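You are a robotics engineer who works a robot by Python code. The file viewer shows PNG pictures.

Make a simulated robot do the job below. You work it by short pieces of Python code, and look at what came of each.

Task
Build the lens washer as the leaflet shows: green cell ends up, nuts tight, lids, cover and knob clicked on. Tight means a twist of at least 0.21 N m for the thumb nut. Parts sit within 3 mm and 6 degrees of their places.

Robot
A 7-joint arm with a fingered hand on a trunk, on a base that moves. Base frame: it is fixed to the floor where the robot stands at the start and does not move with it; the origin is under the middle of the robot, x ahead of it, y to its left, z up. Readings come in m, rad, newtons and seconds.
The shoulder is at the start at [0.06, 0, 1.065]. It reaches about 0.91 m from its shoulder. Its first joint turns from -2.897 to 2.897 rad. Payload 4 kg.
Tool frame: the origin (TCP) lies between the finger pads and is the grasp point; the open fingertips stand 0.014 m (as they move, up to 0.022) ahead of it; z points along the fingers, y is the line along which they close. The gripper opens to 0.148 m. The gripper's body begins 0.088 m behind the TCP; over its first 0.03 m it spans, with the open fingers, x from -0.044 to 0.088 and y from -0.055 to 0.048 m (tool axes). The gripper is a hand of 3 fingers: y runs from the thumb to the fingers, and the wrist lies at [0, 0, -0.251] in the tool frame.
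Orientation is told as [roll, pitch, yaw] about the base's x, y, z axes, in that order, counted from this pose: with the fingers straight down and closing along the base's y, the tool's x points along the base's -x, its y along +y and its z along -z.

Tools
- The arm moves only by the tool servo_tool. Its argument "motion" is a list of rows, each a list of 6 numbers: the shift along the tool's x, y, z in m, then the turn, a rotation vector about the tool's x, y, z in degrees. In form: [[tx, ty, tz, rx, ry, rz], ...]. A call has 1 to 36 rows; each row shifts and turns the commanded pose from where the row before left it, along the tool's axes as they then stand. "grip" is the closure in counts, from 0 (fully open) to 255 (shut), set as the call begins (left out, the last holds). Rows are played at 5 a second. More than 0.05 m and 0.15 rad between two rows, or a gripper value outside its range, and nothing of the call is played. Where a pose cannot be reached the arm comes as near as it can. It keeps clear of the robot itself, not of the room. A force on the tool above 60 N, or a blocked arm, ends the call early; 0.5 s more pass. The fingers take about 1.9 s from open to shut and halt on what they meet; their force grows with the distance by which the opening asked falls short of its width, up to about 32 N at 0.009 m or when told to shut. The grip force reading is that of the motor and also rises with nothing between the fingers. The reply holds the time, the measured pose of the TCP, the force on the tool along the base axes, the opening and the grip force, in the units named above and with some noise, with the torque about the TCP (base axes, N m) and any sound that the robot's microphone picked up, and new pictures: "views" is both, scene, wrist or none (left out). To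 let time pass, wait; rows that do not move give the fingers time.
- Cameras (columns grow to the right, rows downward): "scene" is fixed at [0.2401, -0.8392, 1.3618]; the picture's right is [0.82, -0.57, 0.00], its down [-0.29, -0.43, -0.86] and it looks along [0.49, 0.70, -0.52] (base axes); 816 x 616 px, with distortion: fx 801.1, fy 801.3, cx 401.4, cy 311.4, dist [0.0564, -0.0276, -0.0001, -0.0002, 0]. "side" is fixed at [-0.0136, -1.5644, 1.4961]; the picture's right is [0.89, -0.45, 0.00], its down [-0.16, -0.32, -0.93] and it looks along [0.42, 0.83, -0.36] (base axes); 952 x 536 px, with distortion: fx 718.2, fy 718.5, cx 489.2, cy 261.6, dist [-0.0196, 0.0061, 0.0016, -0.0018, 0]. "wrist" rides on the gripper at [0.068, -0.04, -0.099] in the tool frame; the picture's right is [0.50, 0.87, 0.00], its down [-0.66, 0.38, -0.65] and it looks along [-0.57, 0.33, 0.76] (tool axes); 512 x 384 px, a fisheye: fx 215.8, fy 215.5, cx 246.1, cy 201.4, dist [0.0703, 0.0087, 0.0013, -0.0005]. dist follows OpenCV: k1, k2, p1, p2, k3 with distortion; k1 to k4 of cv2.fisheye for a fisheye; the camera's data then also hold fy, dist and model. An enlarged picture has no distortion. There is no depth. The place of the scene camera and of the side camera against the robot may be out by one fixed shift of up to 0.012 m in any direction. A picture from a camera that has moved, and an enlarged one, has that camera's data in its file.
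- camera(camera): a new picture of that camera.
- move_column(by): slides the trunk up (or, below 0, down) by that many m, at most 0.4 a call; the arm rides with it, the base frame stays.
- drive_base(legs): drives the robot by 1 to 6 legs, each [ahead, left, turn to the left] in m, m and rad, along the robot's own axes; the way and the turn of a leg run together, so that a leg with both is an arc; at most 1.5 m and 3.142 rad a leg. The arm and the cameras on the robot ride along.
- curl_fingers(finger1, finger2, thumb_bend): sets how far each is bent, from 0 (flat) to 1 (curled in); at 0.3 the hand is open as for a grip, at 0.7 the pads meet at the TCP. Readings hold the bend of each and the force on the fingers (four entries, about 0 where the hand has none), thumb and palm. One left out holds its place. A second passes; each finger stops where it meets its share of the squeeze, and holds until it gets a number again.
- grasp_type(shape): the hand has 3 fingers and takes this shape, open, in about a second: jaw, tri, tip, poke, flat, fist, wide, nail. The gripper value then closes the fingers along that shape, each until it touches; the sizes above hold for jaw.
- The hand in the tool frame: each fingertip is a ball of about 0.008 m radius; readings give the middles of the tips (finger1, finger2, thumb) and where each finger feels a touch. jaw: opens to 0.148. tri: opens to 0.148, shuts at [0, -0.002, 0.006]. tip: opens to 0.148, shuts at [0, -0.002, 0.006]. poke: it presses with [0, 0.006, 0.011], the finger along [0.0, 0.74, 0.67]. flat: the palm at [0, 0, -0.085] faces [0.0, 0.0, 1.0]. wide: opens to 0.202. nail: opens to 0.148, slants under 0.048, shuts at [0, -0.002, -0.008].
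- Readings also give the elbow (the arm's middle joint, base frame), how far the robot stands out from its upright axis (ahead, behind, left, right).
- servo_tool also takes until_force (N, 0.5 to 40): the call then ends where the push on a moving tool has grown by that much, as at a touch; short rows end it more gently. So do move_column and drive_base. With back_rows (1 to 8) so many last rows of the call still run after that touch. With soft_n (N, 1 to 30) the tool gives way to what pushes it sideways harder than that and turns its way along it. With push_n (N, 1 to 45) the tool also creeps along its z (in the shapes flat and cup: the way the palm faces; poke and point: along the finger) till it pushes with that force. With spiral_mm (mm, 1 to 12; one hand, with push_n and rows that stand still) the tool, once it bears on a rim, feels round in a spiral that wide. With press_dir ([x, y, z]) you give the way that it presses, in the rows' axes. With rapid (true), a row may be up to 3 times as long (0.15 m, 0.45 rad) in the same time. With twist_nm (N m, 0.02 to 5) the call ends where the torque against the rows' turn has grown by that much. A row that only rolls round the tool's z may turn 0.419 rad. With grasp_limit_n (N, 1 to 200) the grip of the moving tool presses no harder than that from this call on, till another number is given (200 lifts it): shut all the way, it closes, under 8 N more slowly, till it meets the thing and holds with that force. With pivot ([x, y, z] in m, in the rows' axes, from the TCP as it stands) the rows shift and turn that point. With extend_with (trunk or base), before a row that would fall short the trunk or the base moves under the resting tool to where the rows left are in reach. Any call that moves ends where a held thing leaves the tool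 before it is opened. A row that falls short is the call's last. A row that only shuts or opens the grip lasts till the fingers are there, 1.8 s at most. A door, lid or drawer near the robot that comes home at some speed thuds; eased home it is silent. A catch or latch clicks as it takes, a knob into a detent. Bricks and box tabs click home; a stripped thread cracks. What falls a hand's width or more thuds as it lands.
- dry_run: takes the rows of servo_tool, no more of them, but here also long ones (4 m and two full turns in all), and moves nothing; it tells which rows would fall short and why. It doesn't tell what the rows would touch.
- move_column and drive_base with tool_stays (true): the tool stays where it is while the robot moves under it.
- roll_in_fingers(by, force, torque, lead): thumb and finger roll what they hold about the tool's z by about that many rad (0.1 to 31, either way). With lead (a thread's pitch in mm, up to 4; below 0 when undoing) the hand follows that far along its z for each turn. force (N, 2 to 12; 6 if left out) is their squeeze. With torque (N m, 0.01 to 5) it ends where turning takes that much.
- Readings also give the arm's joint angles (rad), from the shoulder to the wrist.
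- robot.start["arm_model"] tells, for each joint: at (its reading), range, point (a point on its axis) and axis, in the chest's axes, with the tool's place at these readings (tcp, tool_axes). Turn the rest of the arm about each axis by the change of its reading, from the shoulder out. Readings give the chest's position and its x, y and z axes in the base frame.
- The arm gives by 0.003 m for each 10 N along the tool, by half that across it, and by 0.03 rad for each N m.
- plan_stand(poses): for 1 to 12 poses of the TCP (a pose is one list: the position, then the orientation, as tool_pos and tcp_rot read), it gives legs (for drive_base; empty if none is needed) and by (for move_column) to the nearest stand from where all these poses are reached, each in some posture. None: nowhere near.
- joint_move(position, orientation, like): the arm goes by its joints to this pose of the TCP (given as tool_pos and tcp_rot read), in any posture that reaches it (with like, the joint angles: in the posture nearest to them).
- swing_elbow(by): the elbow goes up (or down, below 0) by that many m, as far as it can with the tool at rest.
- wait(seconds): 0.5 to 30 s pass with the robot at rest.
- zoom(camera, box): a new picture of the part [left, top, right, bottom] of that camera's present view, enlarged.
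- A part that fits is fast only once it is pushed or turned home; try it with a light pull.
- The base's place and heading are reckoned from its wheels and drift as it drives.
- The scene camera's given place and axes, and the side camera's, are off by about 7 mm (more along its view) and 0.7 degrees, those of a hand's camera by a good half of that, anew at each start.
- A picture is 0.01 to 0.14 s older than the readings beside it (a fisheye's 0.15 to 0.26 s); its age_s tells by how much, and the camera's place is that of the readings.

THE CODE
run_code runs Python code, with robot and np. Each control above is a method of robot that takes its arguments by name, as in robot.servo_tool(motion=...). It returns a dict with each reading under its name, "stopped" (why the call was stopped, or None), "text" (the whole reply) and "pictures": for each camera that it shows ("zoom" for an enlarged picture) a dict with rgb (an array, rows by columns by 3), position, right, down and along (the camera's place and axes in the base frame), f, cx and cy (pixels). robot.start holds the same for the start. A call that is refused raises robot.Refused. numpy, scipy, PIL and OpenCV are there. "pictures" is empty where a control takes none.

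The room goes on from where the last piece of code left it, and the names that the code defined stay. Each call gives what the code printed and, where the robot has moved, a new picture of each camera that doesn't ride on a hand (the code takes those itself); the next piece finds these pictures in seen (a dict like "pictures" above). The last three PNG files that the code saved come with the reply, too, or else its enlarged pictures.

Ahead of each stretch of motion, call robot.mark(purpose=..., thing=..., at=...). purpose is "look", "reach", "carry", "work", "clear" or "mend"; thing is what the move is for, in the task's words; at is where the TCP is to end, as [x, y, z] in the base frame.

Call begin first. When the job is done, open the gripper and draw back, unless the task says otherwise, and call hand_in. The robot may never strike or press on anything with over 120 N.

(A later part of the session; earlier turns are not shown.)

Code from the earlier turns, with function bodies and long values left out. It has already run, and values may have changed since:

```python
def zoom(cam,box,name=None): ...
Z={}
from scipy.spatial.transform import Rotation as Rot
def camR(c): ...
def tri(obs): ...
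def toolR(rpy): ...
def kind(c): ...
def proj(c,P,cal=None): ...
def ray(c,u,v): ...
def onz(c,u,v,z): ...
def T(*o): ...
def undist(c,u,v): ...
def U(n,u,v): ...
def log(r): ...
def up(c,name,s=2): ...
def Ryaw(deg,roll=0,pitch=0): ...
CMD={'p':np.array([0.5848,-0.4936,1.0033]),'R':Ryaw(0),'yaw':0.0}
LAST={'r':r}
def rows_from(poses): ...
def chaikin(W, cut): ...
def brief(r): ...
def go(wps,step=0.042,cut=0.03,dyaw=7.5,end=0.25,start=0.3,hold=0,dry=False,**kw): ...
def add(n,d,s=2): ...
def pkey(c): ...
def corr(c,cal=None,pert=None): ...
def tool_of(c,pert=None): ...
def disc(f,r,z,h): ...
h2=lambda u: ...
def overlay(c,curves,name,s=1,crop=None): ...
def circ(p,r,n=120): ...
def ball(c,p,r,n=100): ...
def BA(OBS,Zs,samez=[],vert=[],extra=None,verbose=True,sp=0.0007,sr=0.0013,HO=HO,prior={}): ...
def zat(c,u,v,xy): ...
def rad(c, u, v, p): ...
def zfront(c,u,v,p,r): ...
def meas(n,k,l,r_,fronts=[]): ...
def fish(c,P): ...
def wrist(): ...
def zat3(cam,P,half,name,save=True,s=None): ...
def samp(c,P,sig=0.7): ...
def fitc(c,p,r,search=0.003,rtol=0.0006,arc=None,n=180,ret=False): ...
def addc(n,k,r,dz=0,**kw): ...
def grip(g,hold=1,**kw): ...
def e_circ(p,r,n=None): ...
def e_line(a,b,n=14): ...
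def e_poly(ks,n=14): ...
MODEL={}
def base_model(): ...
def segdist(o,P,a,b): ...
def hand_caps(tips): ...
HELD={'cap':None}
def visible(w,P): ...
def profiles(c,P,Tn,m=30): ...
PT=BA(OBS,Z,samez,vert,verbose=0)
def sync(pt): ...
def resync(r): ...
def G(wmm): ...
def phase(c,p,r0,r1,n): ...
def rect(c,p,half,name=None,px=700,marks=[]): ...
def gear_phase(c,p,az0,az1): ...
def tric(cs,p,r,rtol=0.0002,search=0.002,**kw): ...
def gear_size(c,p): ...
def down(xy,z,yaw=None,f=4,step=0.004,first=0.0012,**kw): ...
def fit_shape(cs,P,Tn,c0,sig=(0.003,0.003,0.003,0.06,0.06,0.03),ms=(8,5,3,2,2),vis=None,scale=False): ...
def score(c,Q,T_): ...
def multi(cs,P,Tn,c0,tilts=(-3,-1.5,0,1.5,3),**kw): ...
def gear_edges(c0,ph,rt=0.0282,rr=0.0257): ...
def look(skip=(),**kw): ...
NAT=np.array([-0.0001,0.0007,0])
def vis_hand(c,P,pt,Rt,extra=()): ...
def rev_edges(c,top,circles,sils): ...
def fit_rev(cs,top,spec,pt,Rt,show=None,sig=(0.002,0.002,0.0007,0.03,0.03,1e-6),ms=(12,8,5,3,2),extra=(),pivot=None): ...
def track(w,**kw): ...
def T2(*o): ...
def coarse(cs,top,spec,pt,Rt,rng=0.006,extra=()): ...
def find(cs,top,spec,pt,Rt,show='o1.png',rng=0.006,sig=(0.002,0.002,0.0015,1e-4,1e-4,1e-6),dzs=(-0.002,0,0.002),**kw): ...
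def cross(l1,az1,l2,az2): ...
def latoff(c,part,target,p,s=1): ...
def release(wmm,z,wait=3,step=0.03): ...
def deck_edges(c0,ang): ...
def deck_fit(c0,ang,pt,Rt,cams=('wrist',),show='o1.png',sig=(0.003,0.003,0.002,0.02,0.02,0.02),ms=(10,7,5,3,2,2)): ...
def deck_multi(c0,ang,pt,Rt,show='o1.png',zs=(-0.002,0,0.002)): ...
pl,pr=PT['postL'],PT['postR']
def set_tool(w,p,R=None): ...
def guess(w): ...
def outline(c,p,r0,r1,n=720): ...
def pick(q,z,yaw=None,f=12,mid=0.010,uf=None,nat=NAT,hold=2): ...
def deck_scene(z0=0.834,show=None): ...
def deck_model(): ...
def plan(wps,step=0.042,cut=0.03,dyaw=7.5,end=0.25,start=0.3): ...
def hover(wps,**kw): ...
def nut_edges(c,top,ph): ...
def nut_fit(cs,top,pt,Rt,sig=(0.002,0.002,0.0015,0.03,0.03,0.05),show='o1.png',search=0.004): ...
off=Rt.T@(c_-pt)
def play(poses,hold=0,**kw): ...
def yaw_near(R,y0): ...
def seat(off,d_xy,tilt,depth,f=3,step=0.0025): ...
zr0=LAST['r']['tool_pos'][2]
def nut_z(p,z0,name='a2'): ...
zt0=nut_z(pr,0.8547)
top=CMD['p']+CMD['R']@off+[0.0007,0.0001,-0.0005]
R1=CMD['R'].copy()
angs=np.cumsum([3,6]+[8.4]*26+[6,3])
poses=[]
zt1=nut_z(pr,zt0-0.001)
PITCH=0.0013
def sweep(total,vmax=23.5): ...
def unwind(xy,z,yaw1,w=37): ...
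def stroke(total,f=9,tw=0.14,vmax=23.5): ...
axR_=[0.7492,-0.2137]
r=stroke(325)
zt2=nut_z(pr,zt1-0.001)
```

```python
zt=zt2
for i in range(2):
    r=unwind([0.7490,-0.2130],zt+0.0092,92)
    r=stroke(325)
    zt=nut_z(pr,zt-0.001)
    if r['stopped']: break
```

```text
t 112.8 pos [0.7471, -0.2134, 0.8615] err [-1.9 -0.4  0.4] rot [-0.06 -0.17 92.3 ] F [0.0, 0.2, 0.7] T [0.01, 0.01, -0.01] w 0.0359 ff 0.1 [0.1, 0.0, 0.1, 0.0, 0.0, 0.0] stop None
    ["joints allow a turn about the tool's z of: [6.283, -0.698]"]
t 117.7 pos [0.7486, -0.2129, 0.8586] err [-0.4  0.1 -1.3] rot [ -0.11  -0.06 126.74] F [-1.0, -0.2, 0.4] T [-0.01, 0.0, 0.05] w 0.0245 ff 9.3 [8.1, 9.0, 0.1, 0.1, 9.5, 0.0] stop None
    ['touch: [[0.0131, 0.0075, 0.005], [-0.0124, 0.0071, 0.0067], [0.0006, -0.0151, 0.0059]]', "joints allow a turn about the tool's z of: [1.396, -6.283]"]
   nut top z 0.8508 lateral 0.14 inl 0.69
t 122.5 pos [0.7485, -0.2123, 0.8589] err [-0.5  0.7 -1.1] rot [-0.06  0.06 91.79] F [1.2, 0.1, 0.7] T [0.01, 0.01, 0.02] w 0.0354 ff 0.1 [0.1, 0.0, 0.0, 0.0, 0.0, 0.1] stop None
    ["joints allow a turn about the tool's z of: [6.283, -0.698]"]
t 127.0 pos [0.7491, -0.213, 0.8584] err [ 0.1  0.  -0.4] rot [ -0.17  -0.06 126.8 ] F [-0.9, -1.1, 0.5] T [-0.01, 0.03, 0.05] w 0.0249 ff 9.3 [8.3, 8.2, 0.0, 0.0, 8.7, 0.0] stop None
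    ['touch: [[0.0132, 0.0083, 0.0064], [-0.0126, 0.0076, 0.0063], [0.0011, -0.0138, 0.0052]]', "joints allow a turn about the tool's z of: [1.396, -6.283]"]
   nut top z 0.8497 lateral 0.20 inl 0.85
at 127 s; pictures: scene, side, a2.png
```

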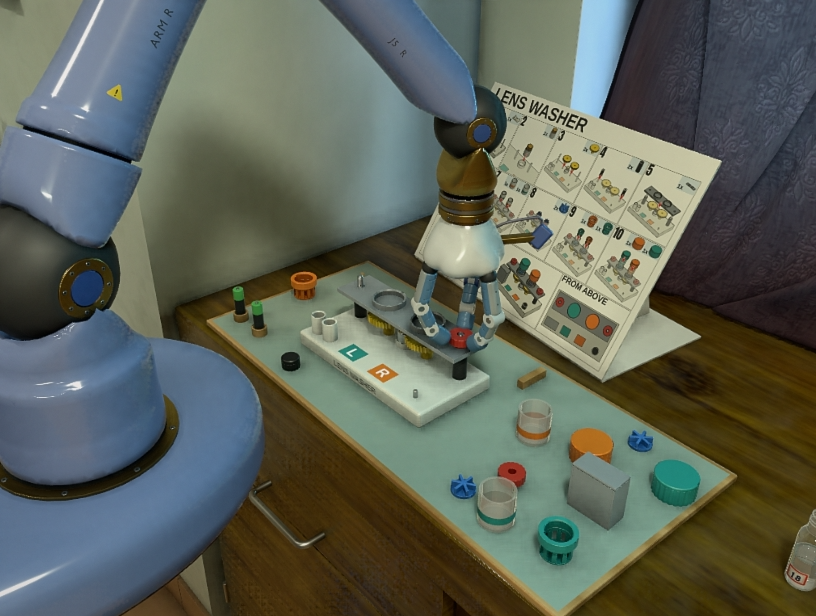

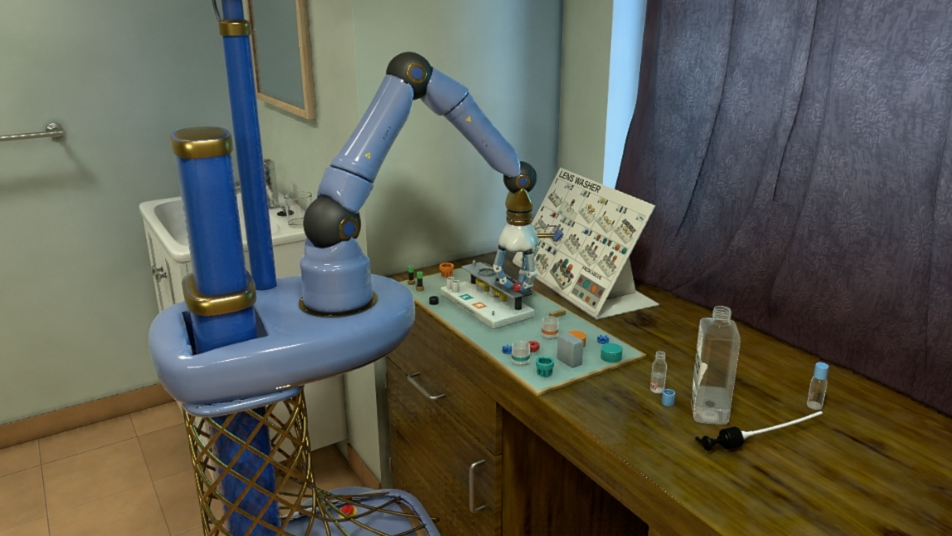

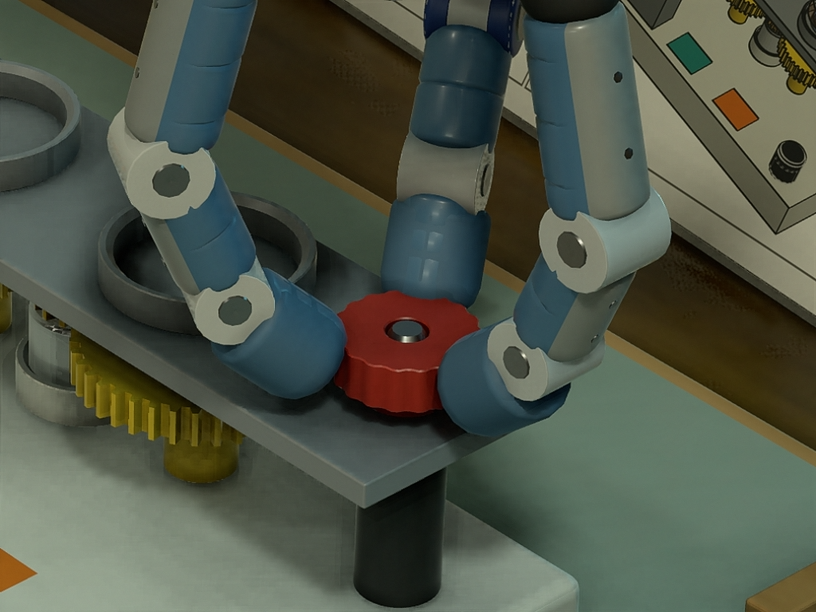

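```python
r=unwind([0.7490,-0.2130],zt+0.0092,92,w=36)
r=stroke(325,f=12,tw=0.14,vmax=15)
zt=nut_z(pr,zt-0.001)
```

```text
t 131.7 pos [0.7487, -0.2134, 0.8585] err [-0.3 -0.4 -0.4] rot [ 0.    0.23 92.13] F [-0.4, -0.4, -0.7] T [0.02, 0.0, -0.03] w 0.0341 ff 0.0 [0.1, 0.0, 0.0, 0.1, 0.0, 0.1] stop None
    ["joints allow a turn about the tool's z of: [6.283, -0.698]"]
t 137.7 pos [0.7478, -0.2124, 0.8554] err [-1.2  0.6 -2.4] rot [ -0.23   0.   138.31] F [1.0, -0.7, 0.5] T [-0.04, -0.01, 0.21] w 0.0248 ff 12.2 [11.7, 11.7, 0.1, 0.1, 12.1, 0.1] stop stopped in row 23: the torque grew by the amount asked; the commanded pose is now the measured one
    ['touch: [[0.0144, 0.0061, 0.0053], [-0.01, 0.0081, 0.0053], [-0.0001, -0.014, 0.0052]]', "joints allow a turn about the tool's z of: [1.571, -6.283]", 'stopped in row 23: the torque grew by the amount asked; the commanded pose is now the measured one']
   nut top z 0.8488 lateral 0.30 inl 0.57
at 138 s; pictures: scene, side, a2.png
```

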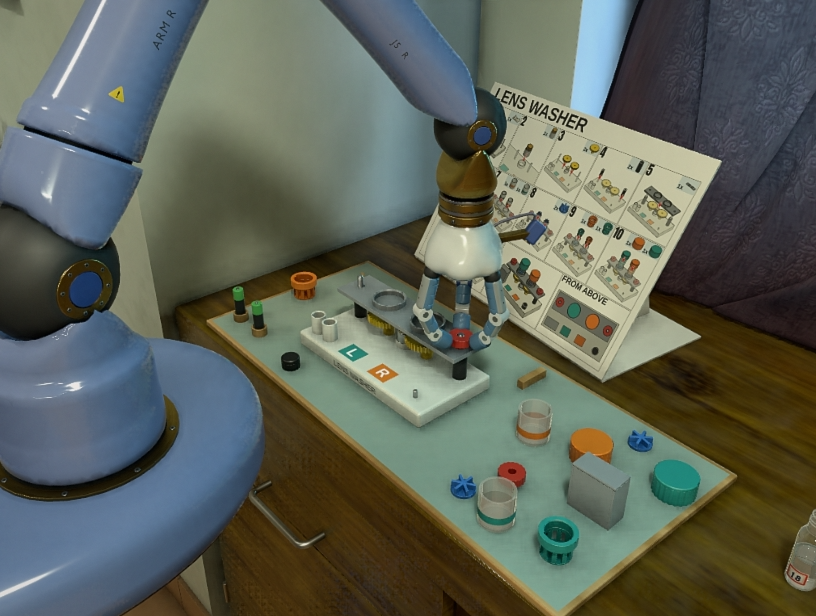

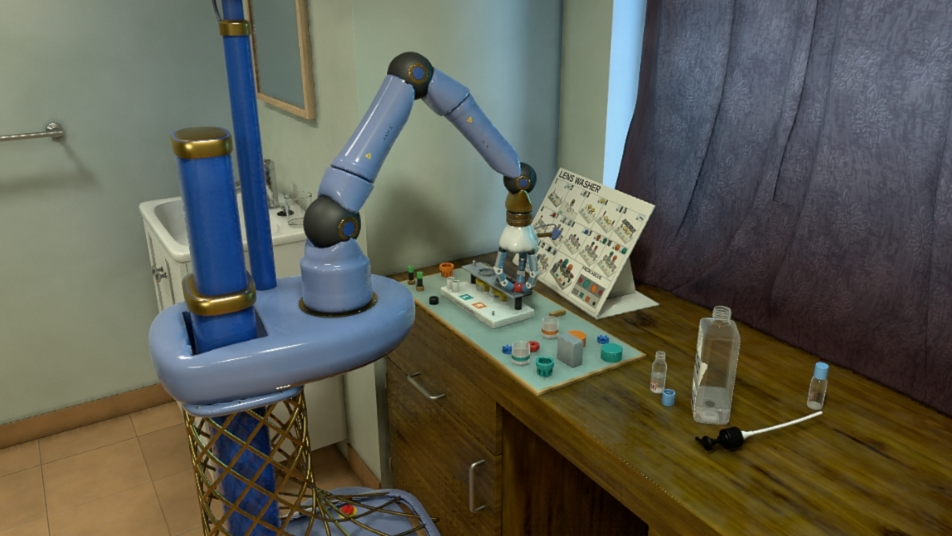

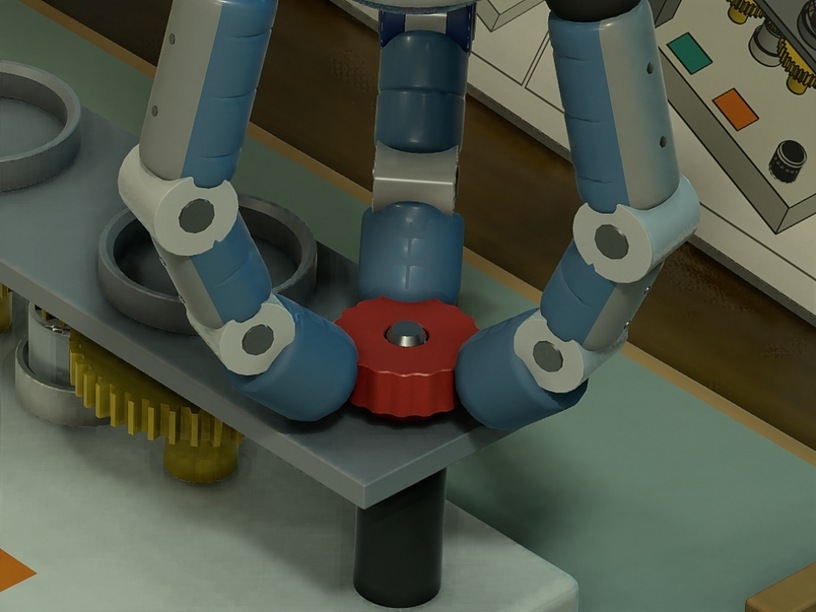

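```python
def base_check(name='bc'):
    c=zat3('scene',(PT['Rfr']+PT['Lbl'])/2,68,name,save=False);P=np.vstack([MODEL['R'][0],MODEL['L'][0]]);Tn=np.vstack([MODEL['R'][1],MODEL['L'][1]])
    pt_=np.array(LAST['r']['tool_pos']);Rt_=toolR(LAST['r']['tcp_rot'])
    return fit_shape([c],P,Tn,P.mean(0),sig=(0.003,0.003,1e-6,1e-6,1e-6,0.03),ms=(12,8,5,3,2),vis=[vis_hand(c,P,pt_,Rt_)])[:2]
base_check()
def tighten(maxdeg=24,tw=0.09,f=18,step=1.5):
    y0=CMD['yaw'];p=CMD['p'].copy();A=np.arange(step,maxdeg+1e-6,step);poses=[(p,Ryaw(y0-a)) for a in A]
    r=robot.servo_tool(motion=rows_from(poses),twist_nm=tw,grasp_limit_n=f)
    y=np.degrees(r['tcp_rot'][2]);y+=360*round((y0-y)/360);CMD.update(yaw=y,R=Ryaw(y),p=np.array(r['tool_pos']));log(r);LAST['r']=r;brief(r);print('turned',y0-y);return r
CMD['p']=np.array(r['tool_pos'])
r=tighten()
base_check();zt=nut_z(pr,zt)
```

```text
shape: shift [-0.35  0.08  0.  ] rot deg [ 0.   -0.   -0.06] scale 0.0000 inl 1.00
t 138.8 pos [0.748, -0.2128, 0.8554] err [0. 0. 0.] rot [ -0.23   0.11 136.13] F [0.0, -1.4, 0.7] T [0.05, 0.02, 0.26] w 0.0248 ff 18.1 [16.6, 17.1, 0.0, 0.0, 17.5, 0.1] stop stopped in row 4: the torque grew by the amount asked; the commanded pose is now the measured one
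    ['touch: [[0.0138, 0.0061, 0.0055], [-0.012, 0.0083, 0.005], [0.0001, -0.0147, 0.0063]]', "joints allow a turn about the tool's z of: [1.571, -6.283]", 'stopped in row 4: the torque grew by the amount asked; the commanded pose is now the measured one']
turned 2.1772396214971366
   shape: shift [-0.36  0.1   0.  ] rot deg [ 0.   -0.   -0.06] scale 0.0000 inl 1.00
   nut top z 0.8488 lateral 0.32 inl 0.57
at 139 s; pictures: scene, side, a2.png
```

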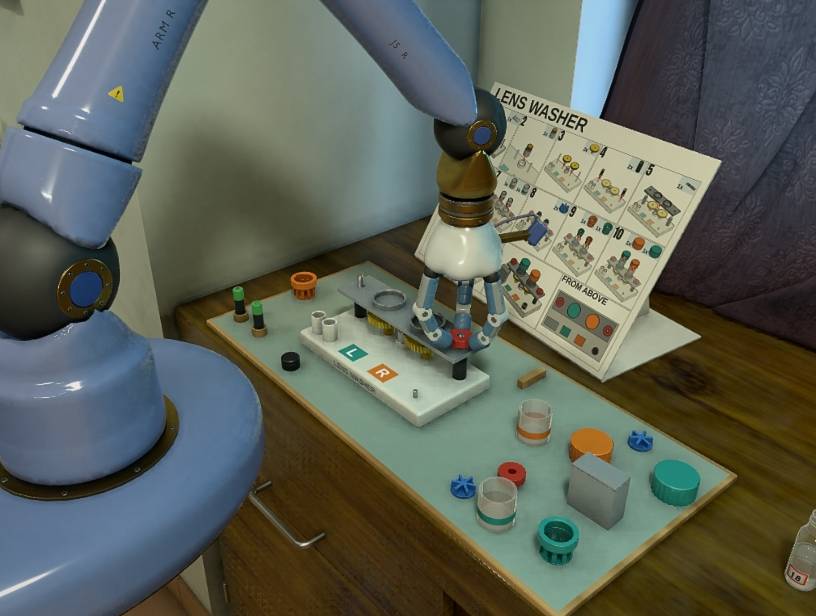

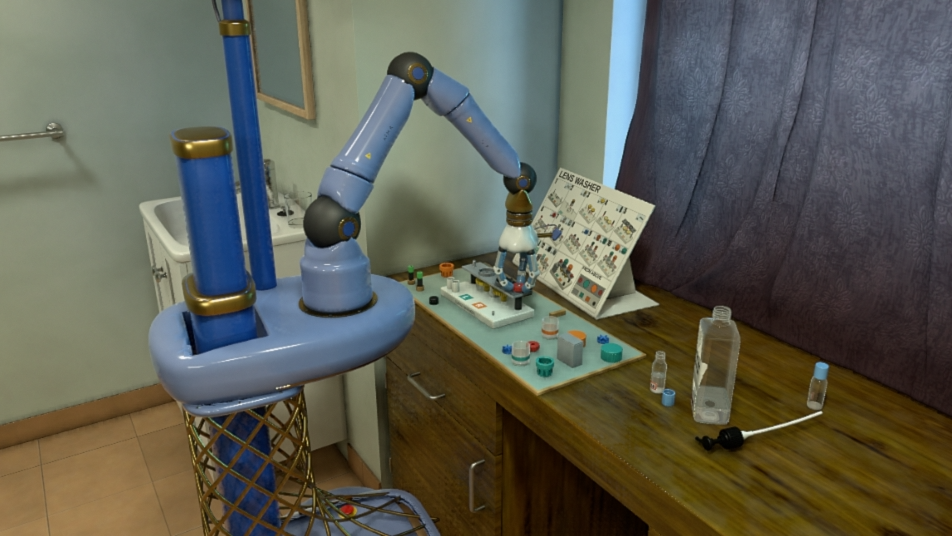

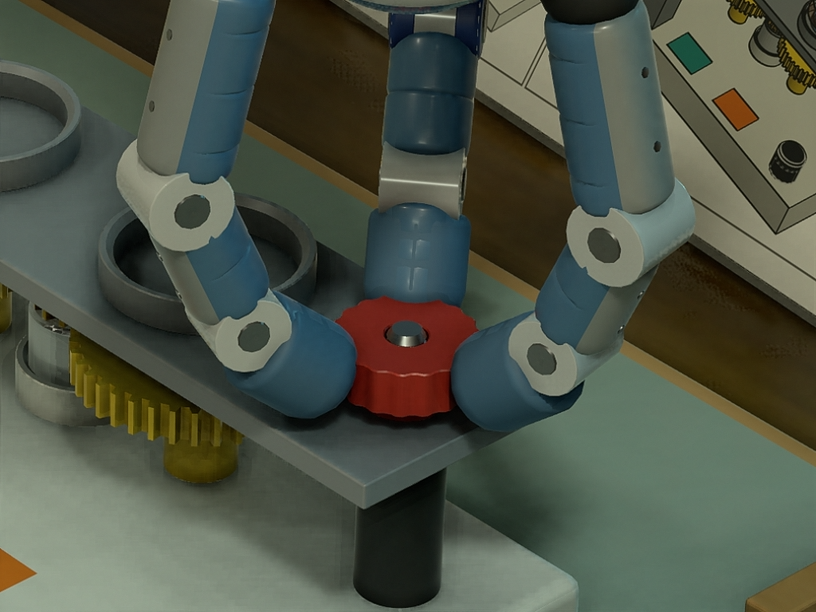

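```python
y0=CMD['yaw'];p=CMD['p'].copy()
r=robot.servo_tool(motion=rows_from([(p,Ryaw(y0-a)) for a in(1.3,2.6,3.9,5.0)])+[[0.]*6]*2,twist_nm=0.16);log(r);LAST['r']=r;brief(r)
y=np.degrees(r['tcp_rot'][2]);y+=360*round((y0-y)/360);print('turned',y0-y);CMD.update(yaw=y,R=Ryaw(y))
base_check();zt=nut_z(pr,zt)
```

```text
t 140.2 pos [0.7482, -0.2129, 0.8552] err [ 0.2 -0.1 -0.2] rot [ -0.29   0.17 131.21] F [-0.5, -0.3, 0.4] T [0.03, 0.0, 0.35] w 0.0249 ff 17.7 [17.4, 19.2, 0.0, 0.0, 17.9, 0.1] stop None
    ['mean force: [0.23, -1.06, 0.96]', 'touch: [[0.0129, 0.0071, 0.0052], [-0.0134, 0.0071, 0.0049], [-0.0004, -0.0143, 0.0052]]', "joints allow a turn about the tool's z of: [1.396, -6.283]"]
turned 4.927437038125078
   shape: shift [-0.36  0.11  0.  ] rot deg [ 0.   -0.   -0.08] scale 0.0000 inl 1.00
   nut top z 0.8488 lateral 0.32 inl 0.49
at 140 s; pictures: scene, side, a2.png
```

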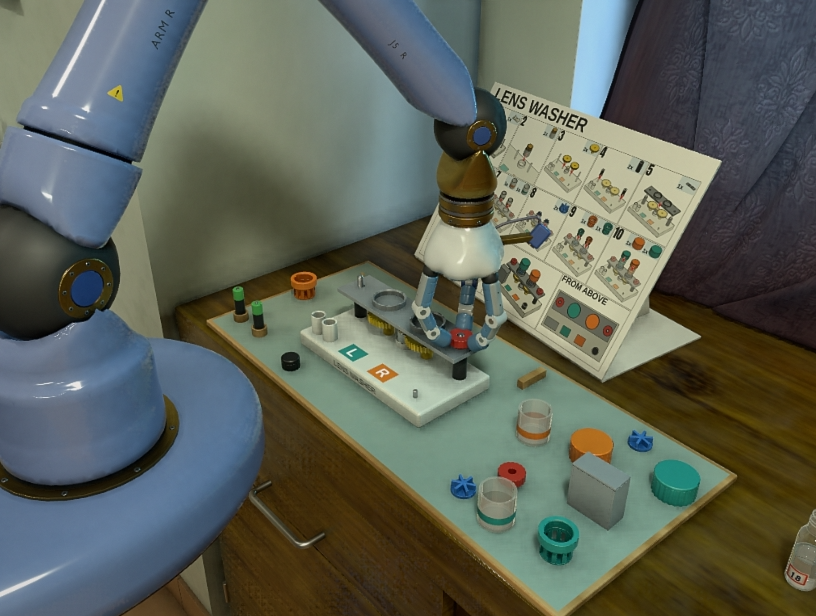

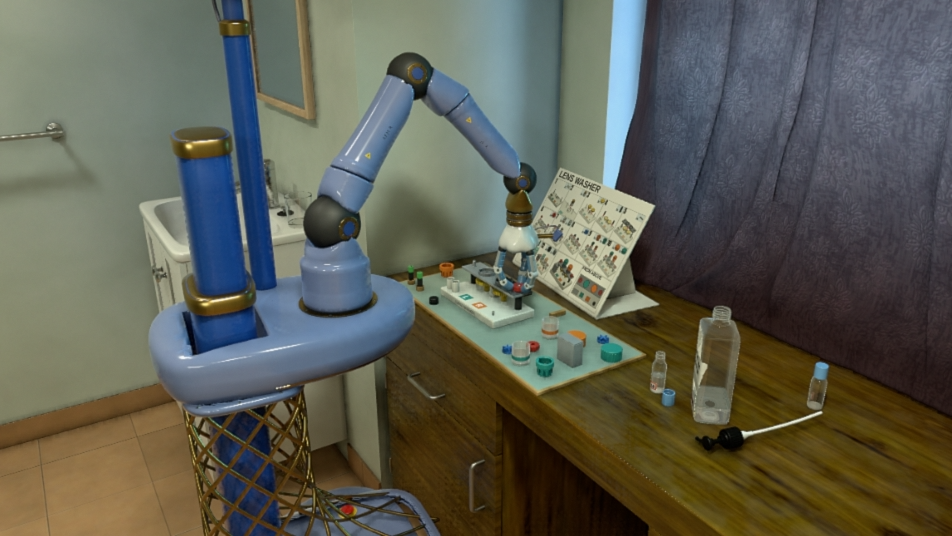

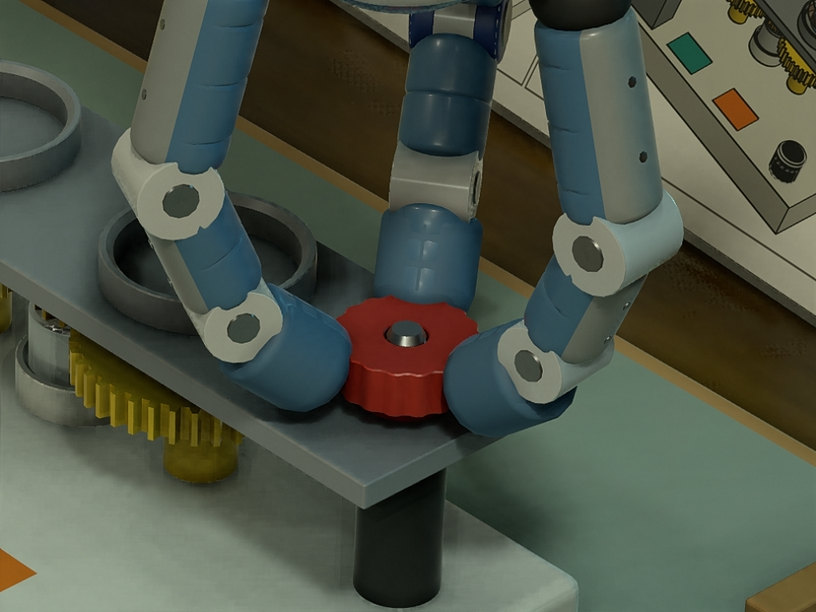

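```python
robot.mark(purpose='clear',thing='thumb nut',at=[0.748,-0.213,0.885])
CMD['p']=np.array([0.7481,-0.2128,0.8555])
r=release(40,0.885,wait=1)
n1=PT['nut1'];t=n1-Ryaw(-125)@NAT*0.5
robot.mark(purpose='reach',thing='thumb nut',at=[float(t[0]),float(t[1]),0.789])
r=hover([[t[0],t[1],0.885,-130],[t[0],t[1],0.86,-125],[t[0],t[1],0.808,-125]],grip=G(40),cut=0.02,dyaw=8.3,start=0.5)
print(r['joint angles'])
w=wrist();pt,Rt=guess(w);zat3('wrist',n1,50,'b1',save=False)
c_,Rg,ph=nut_fit([Z['b1']],n1,pt,Rt,sig=(0.002,0.002,0.0015,1e-4,1e-4,0.05),search=0.006);print('vs map',(c_-n1)*1000,'vs tool',(c_-pt)*1000,'tool minus cmd',(n1-(c_-pt)-CMD['p'])*1000)
```

```text
t 142.3 pos [0.7488, -0.2129, 0.8859] err [ 0.7 -0.1  0.9] rot [ -0.29   0.11 130.63] F [0.0, 0.9, 0.0] T [-0.01, 0.0, -0.02] w 0.0389 ff 0.2 [0.1, 0.0, 0.1, 0.0, 0.0, 0.0] stop None
    ["joints allow a turn about the tool's z of: [1.396, -6.283]"]
t 146.5 pos [0.6963, -0.3723, 0.8081] err [-0.1  0.8  0.1] rot [   0.23    0.4  -125.59] F [-0.3, 0.4, -0.3] T [-0.03, 0.04, -0.01] w 0.0387 ff 0.0 [0.0, 0.0, 0.0, 0.1, 0.0, 0.0] stop None
    ["joints allow a turn about the tool's z of: [3.665, -4.189]"]
[0.316, 0.59, -0.108, 2.053, 0.138, 0.501, 0.096]
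W31 cam-tool minus cmd [-1.1  1.   1.3] [  2.1  -5.5 -11.6]
   shape: shift [ 0.05 -0.78 -1.09] rot deg [ 0.   -0.    0.69] scale -0.0000 inl 0.78
vs map [-0.241   0.0409 -1.0934] vs tool [  0.6329  -1.0644 -29.8743] tool minus cmd [-0.3749  0.8226  2.993 ]
at 146 s; pictures: scene, side, o1.png
```

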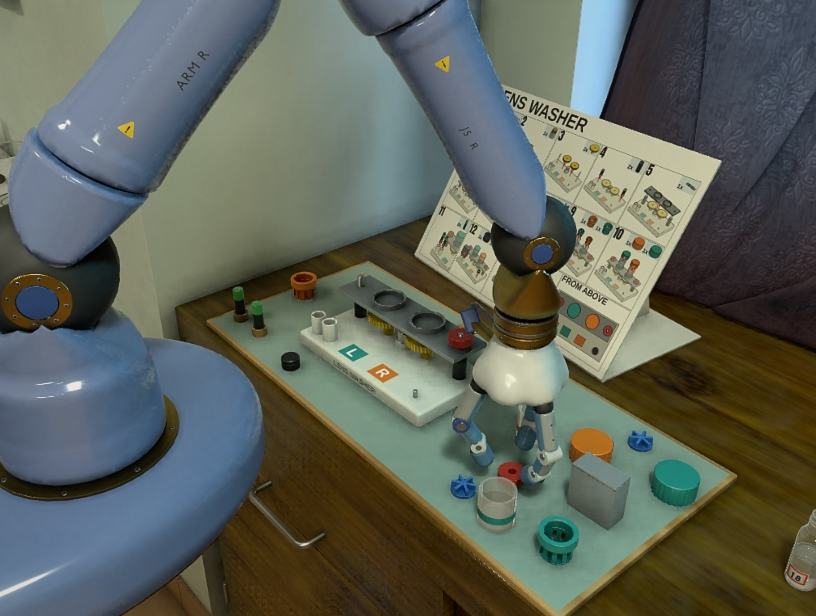

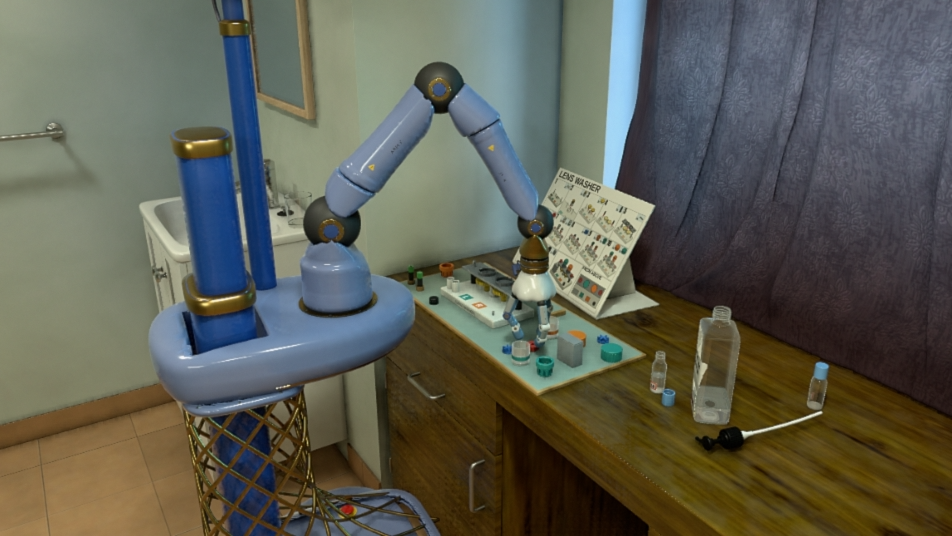

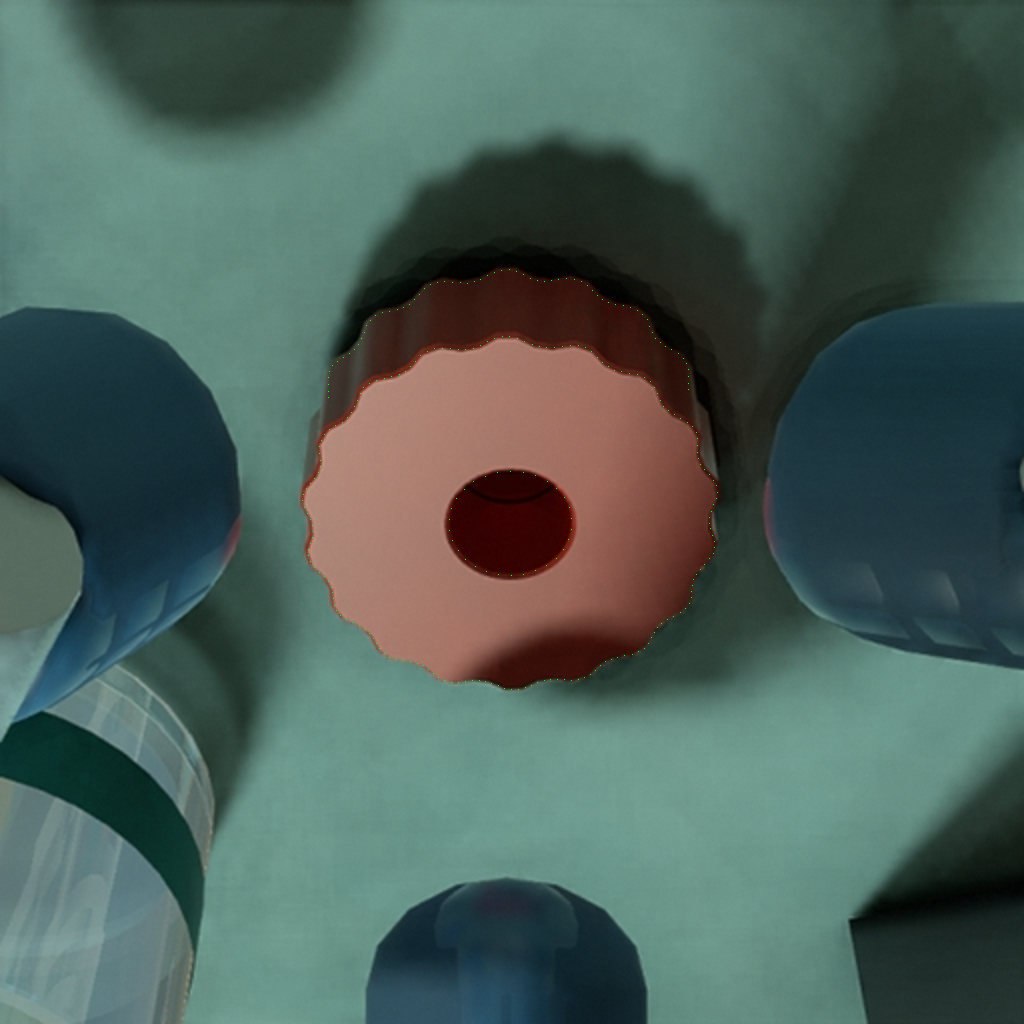

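```python
def syncR(w=None):
    Rr=toolR(LAST['r']['tcp_rot'])
    if w is not None: Rr=Rot.from_rotvec(0.5*Rot.from_matrix(tool_of(w,{})[1]@Rr.T).as_rotvec()).as_matrix()@Rr
    CMD['R']=Rr;CMD['yaw']=yaw_near(Rr,CMD['yaw'])
syncR(w);sync(n1-(c_-pt))
r=pick(n1,n1[2]+0.0083,yaw=-125,mid=0.007,uf=2.5,f=10,nat=np.array([0,0.0003,0]),hold=1)
w=wrist();pt,Rt=guess(w);zat3('wrist',n1,50,'b1',save=False)
c_,Rg,ph=nut_fit([Z['b1']],n1,pt,Rt,show=None);off=Rt.T@(c_-pt);print('in tool',off*1000)
CMD['p']=0.5*(CMD['p']+np.array(r['tool_pos']))
tgt=pl-Ryaw(35)@(off*[1,1,0])
robot.mark(purpose='carry',thing='thumb nut',at=[float(tgt[0]),float(tgt[1]),0.862])
p=CMD['p'];zh=0.8501+0.003+0.0143+off[2]
r=hover([[p[0],p[1],0.85,-125],[p[0]+0.005,p[1]+0.06,0.905,-90],[tgt[0],tgt[1],0.905,35],[tgt[0],tgt[1],zh,35]],step=0.035,cut=0.018,dyaw=8.3)
HELD['cap']=(np.array([0,0,0.008]),np.array([0,0,0.016]),0.017)
MODEL.pop('postR',None)
pt,Rt=look(['postL'])
zat3('wrist',pt-[0,0,0.02],50,'b1',save=False);zat3('scene',pl+[0,0,0.005],68,'a2')
c_,Rg,ph=nut_fit([Z['b1']],pt+Rt@off,pt,Rt);off=Rt.T@(c_-pt);print('wrist top',(c_-pl)*1000,'bottom',(c_+Rg@[0,0,-0.014]-pl)*1000,'in tool',off*1000)
c2,Rg2,ph2=nut_fit([Z['a2']],c_,pt,Rt,sig=(0.002,0.002,1e-5,0.03,0.03,0.05),show=None);print('scene top',(c2-pl)*1000)
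qq,R_,inl=fitc(Z['b1'],np.r_[pl[:2],0.8347],0.0038,search=0.0015,rtol=0,arc=(200,290));print('post in wrist',(qq-pl)*1000,inl)
```

```text
t 148.0 pos [0.6963, -0.3744, 0.787] err [-0.2 -1.3 -2.4] rot [   0.29   -0.11 -125.08] F [-0.6, -0.1, 0.2] T [-0.03, 0.04, 0.05] w 0.0387 ff 0.0 [0.0, 0.0, 0.0, 0.0, 0.0, 0.1] stop None
    ["joints allow a turn about the tool's z of: [3.665, -4.189]"]
t 149.1 pos [0.6963, -0.3744, 0.7871] err [-0.2 -1.3 -2.3] rot [   0.29   -0.11 -125.08] F [0.0, -0.3, 0.5] T [0.01, 0.0, 0.01] w 0.0274 ff 6.6 [5.2, 4.9, 0.0, 0.0, 5.2, 0.0] stop None
    ['mean force: [-0.02, 0.11, 0.07]', 'touch: [[0.0144, 0.0071, 0.0046], [-0.0125, 0.008, 0.0044], [-0.0015, -0.0139, 0.0051]]', "joints allow a turn about the tool's z of: [3.665, -4.189]"]
   tips r [21.7 19.4 20.2] z [5.3 4.7 5.4] centre [1.31 0.24] dia 24.9
W32 cam-tool minus cmd [-0.8 -1.  -3. ] [-3.2 -2.5 -2. ]
   shape: shift [0.02 0.53 0.83] rot deg [ 1.55 -0.05 -1.48] scale 0.0000 inl 0.91
in tool [1.0194 0.529  6.0225]
t 155.2 pos [0.7264, -0.0218, 0.8713] err [-0.9  1.3 -2.1] rot [ 0.11  0.11 35.12] F [-0.5, -0.9, -0.5] T [-0.01, 0.01, 0.0] w 0.0264 ff 7.3 [6.3, 5.7, 0.0, 0.0, 6.2, 0.0] stop None
    ['touch: [[0.0132, 0.0072, 0.0053], [-0.0123, 0.0083, 0.0044], [-0.0001, -0.0133, 0.0049]]', "joints allow a turn about the tool's z of: [5.585, -2.094]"]
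W33 cam-tool minus cmd [-1.1  0.6 -1.5] [-0.4  1.9  3.5]
track ['L 56/56', 'well1 38/48', 'well2 35/48', 'rgL 17/70', 'efL 13/16', 'ebL 0/6', 'rgR 14/34'] 
   tool [ 0.7269 -0.0222  0.871 ] minus cmd [-0.36  0.87 -2.39] rot [-1.  -0.7  2.4] pert [ 0.8  0.2 -0.9 -0.1 -0.1  0.8]
   shape: shift [ 0.02  0.01 -0.03] rot deg [ 0.44 -0.45  0.83] scale -0.0000 inl 1.00
wrist top [-0.0595  1.8395 14.8544] bottom [0.0486 1.9466 0.8552] in tool [0.1987 1.1438 6.0503]
   shape: shift [ 0.03  0.1  -0.  ] rot deg [-0.04 -0.15  0.81] scale -0.0000 inl 0.98
scene top [ 0.8009  3.5643 14.8543]
post in wrist [ -0.2357  -0.7006 -15.4327] 0.7944444444444444
at 155 s; pictures: scene, side, a2.png, o1.png
```

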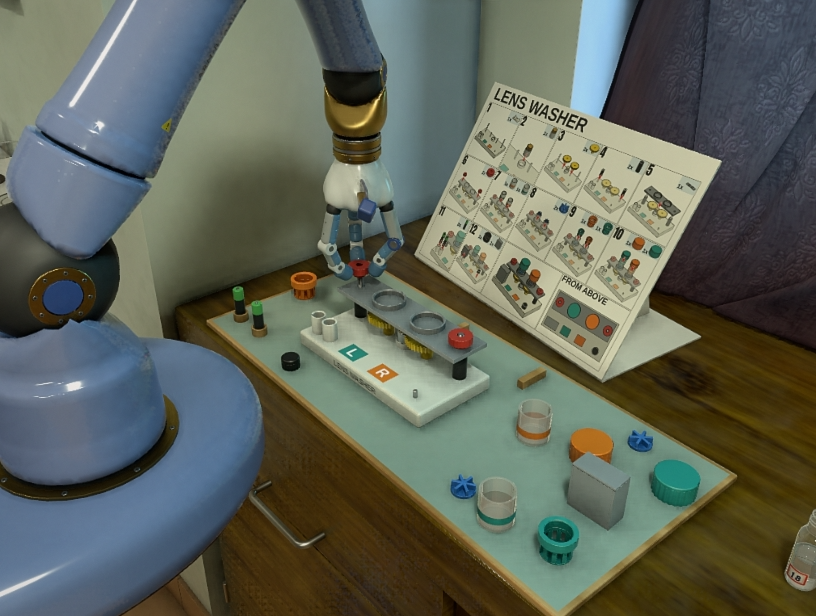

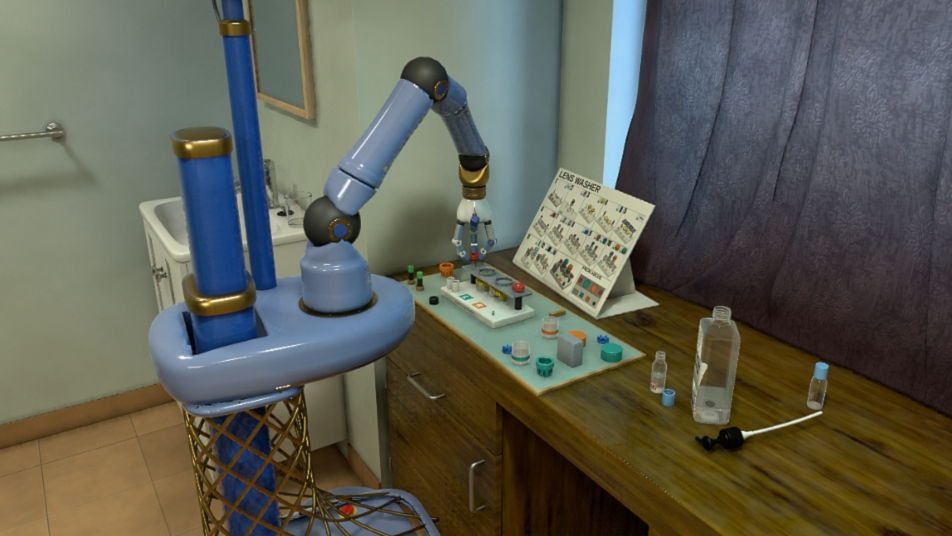

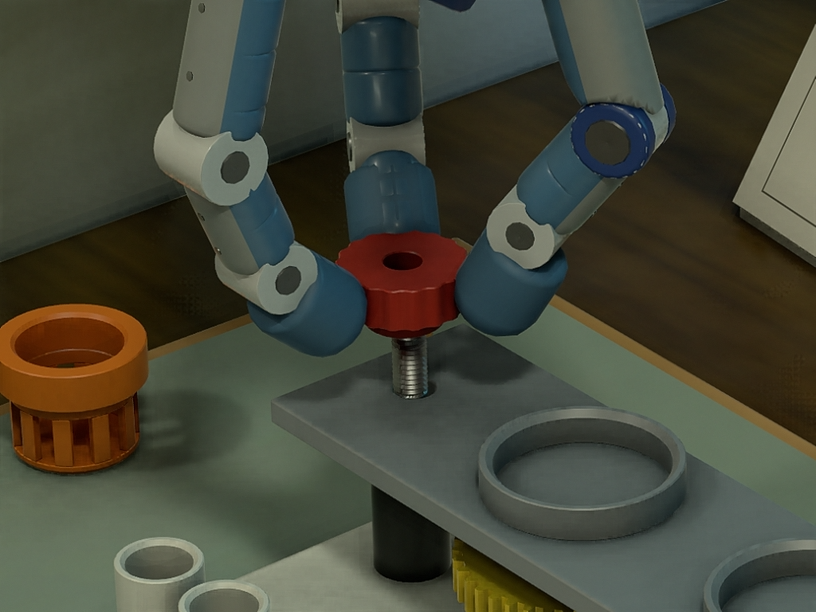

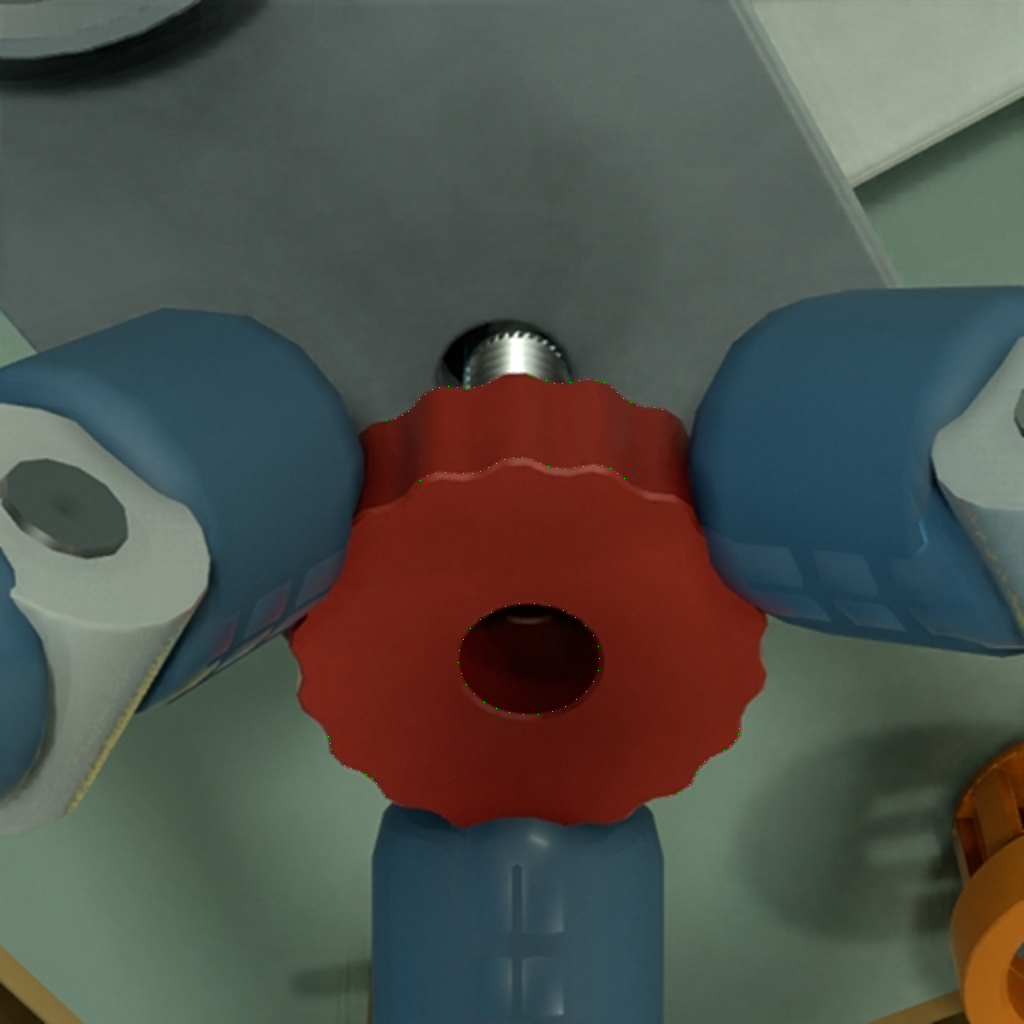

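```python
p=CMD['p'].copy();R1=CMD['R'];zr0=LAST['r']['tool_pos'][2]
poses=[(p+[-0.0001,-0.0012,0],R1),(p+[-0.0002,-0.0022,0],R1),(p+[-0.0002,-0.0022,-0.0005],R1)]+[(p+[-0.0002,-0.0022,-z],R1) for z in(0.002,0.0045,0.007,0.0095,0.011,0.0125)]
r=play(poses,until_force=3);print('went down',(zr0-r['tool_pos'][2])*1000)
zt=nut_z(pl,0.8545)
```

```text
t 156.9 pos [0.7254, -0.0253, 0.869] err [-1.7 -0.   8.1] rot [ 0.11  0.11 35.12] F [0.0, -0.1, 0.9] T [-0.01, 0.01, 0.0] w 0.0264 ff 8.2 [7.7, 7.8, 0.0, 0.1, 8.1, 0.1] stop stopped in row 6: the force on the tool changed by as much as was asked; the commanded pose now lies on the row's line, as far along as the tool got
    ['touch: [[0.0141, 0.007, 0.006], [-0.0118, 0.0077, 0.0049], [0.0, -0.0143, 0.0051]]', "joints allow a turn about the tool's z of: [5.585, -2.094]", "stopped in row 6: the force on the tool changed by as much as was asked; the commanded pose now lies on the row's line, as far along as the tool got"]
went down 2.2999999999999687
   nut top z 0.8572 lateral -0.87 inl 0.47
at 157 s; pictures: scene, side, a2.png
```

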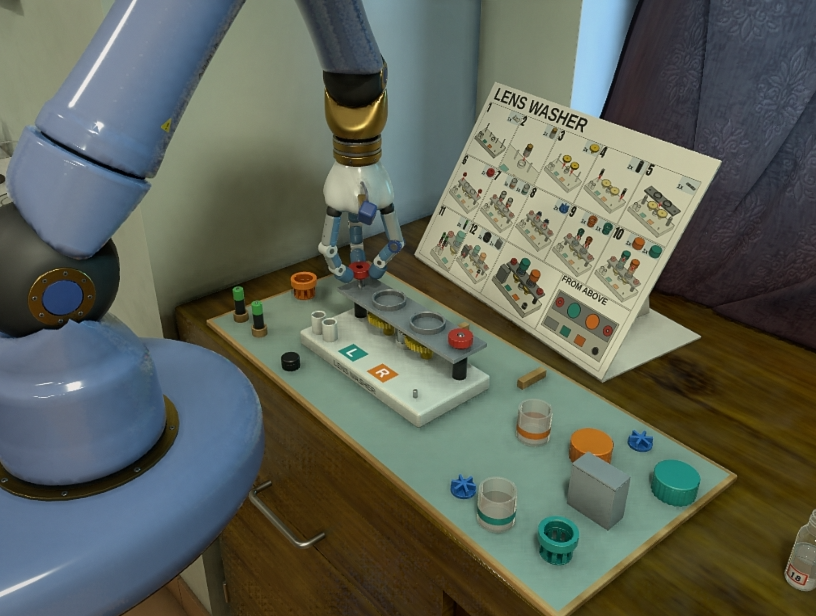

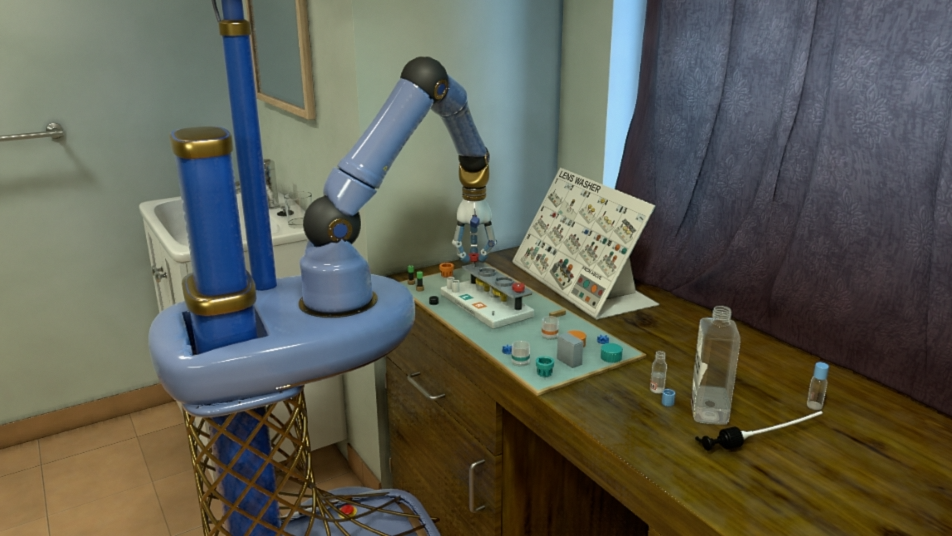

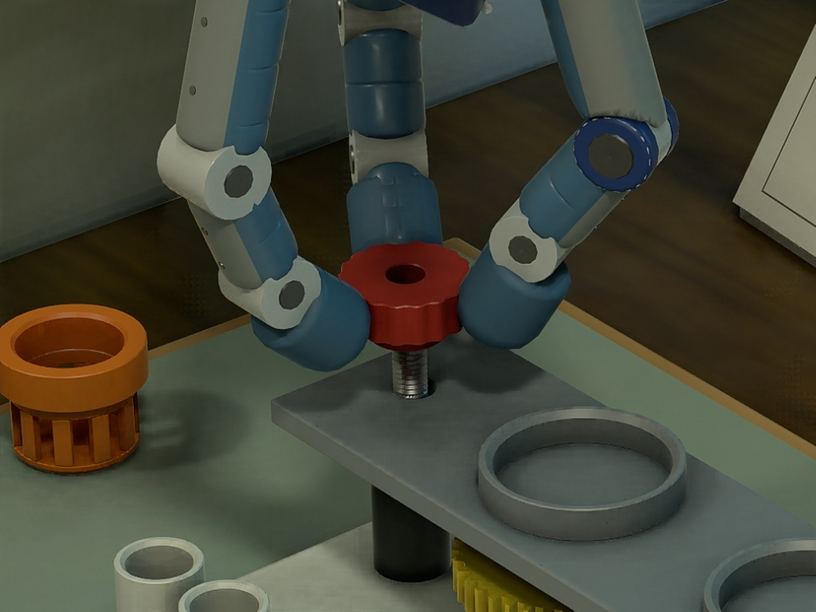

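```python
CMD['p']=np.array([CMD['p'][0],CMD['p'][1],0.8705]);w=wrist();w['cmd']=(np.array(r['tool_pos']),CMD['R'])
pt,Rt=track(w,keys=['L','well1','well2','efL'])
zat3('wrist',pt-[0,0,0.02],50,'b1',save=False)
c_,Rg,ph=nut_fit([Z['b1']],pt+Rt@off,pt,Rt);off=Rt.T@(c_-pt);print('wrist top',(c_-pl)*1000,'bottom',(c_+Rg@[0,0,-0.014]-pl)*1000,'in tool',off*1000)
c2,Rg2,ph2=nut_fit([Z['a2']],c_,pt,Rt,sig=(0.002,0.002,1e-5,0.03,0.03,0.05),show=None);print('scene top',(c2-pl)*1000)
qq,R_,inl=fitc(Z['b1'],np.r_[pl[:2],0.8347],0.0038,search=0.0015,rtol=0,arc=(200,290));print('post in wrist',(qq-pl)*1000,inl)
zat3('side',pl+[0,0,0.005],80,'a3')
```

```text
W34 cam-tool minus cmd [-1.9 -0.2 -1.3] [0.4 2.7 3.3]
track ['L 54/56', 'well1 35/48', 'well2 36/48', 'efL 13/13'] 
   tool [ 0.7258 -0.0252  0.8689] minus cmd [ 0.42  0.13 -0.12] rot [ 0.3 -0.4  1.6] pert [ 0.6  0.3 -0.4  0.3 -0.6  0.2]
   shape: shift [-0.22 -0.53  1.01] rot deg [ 0.29 -0.1  -0.9 ] scale 0.0000 inl 0.95
wrist top [-1.3965 -1.8772 13.7101] bottom [-1.3713 -1.8055 -0.2897] in tool [0.8501 0.6846 5.0362]
   shape: shift [-0.03  0.03  0.  ] rot deg [ 0.27 -0.43 -0.51] scale 0.0000 inl 0.90
scene top [-0.9401 -0.3717 13.7101]
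post in wrist [ -0.6493  -1.8016 -15.4327] 0.7666666666666667
at 157 s; pictures: o1.png, a3.png
```

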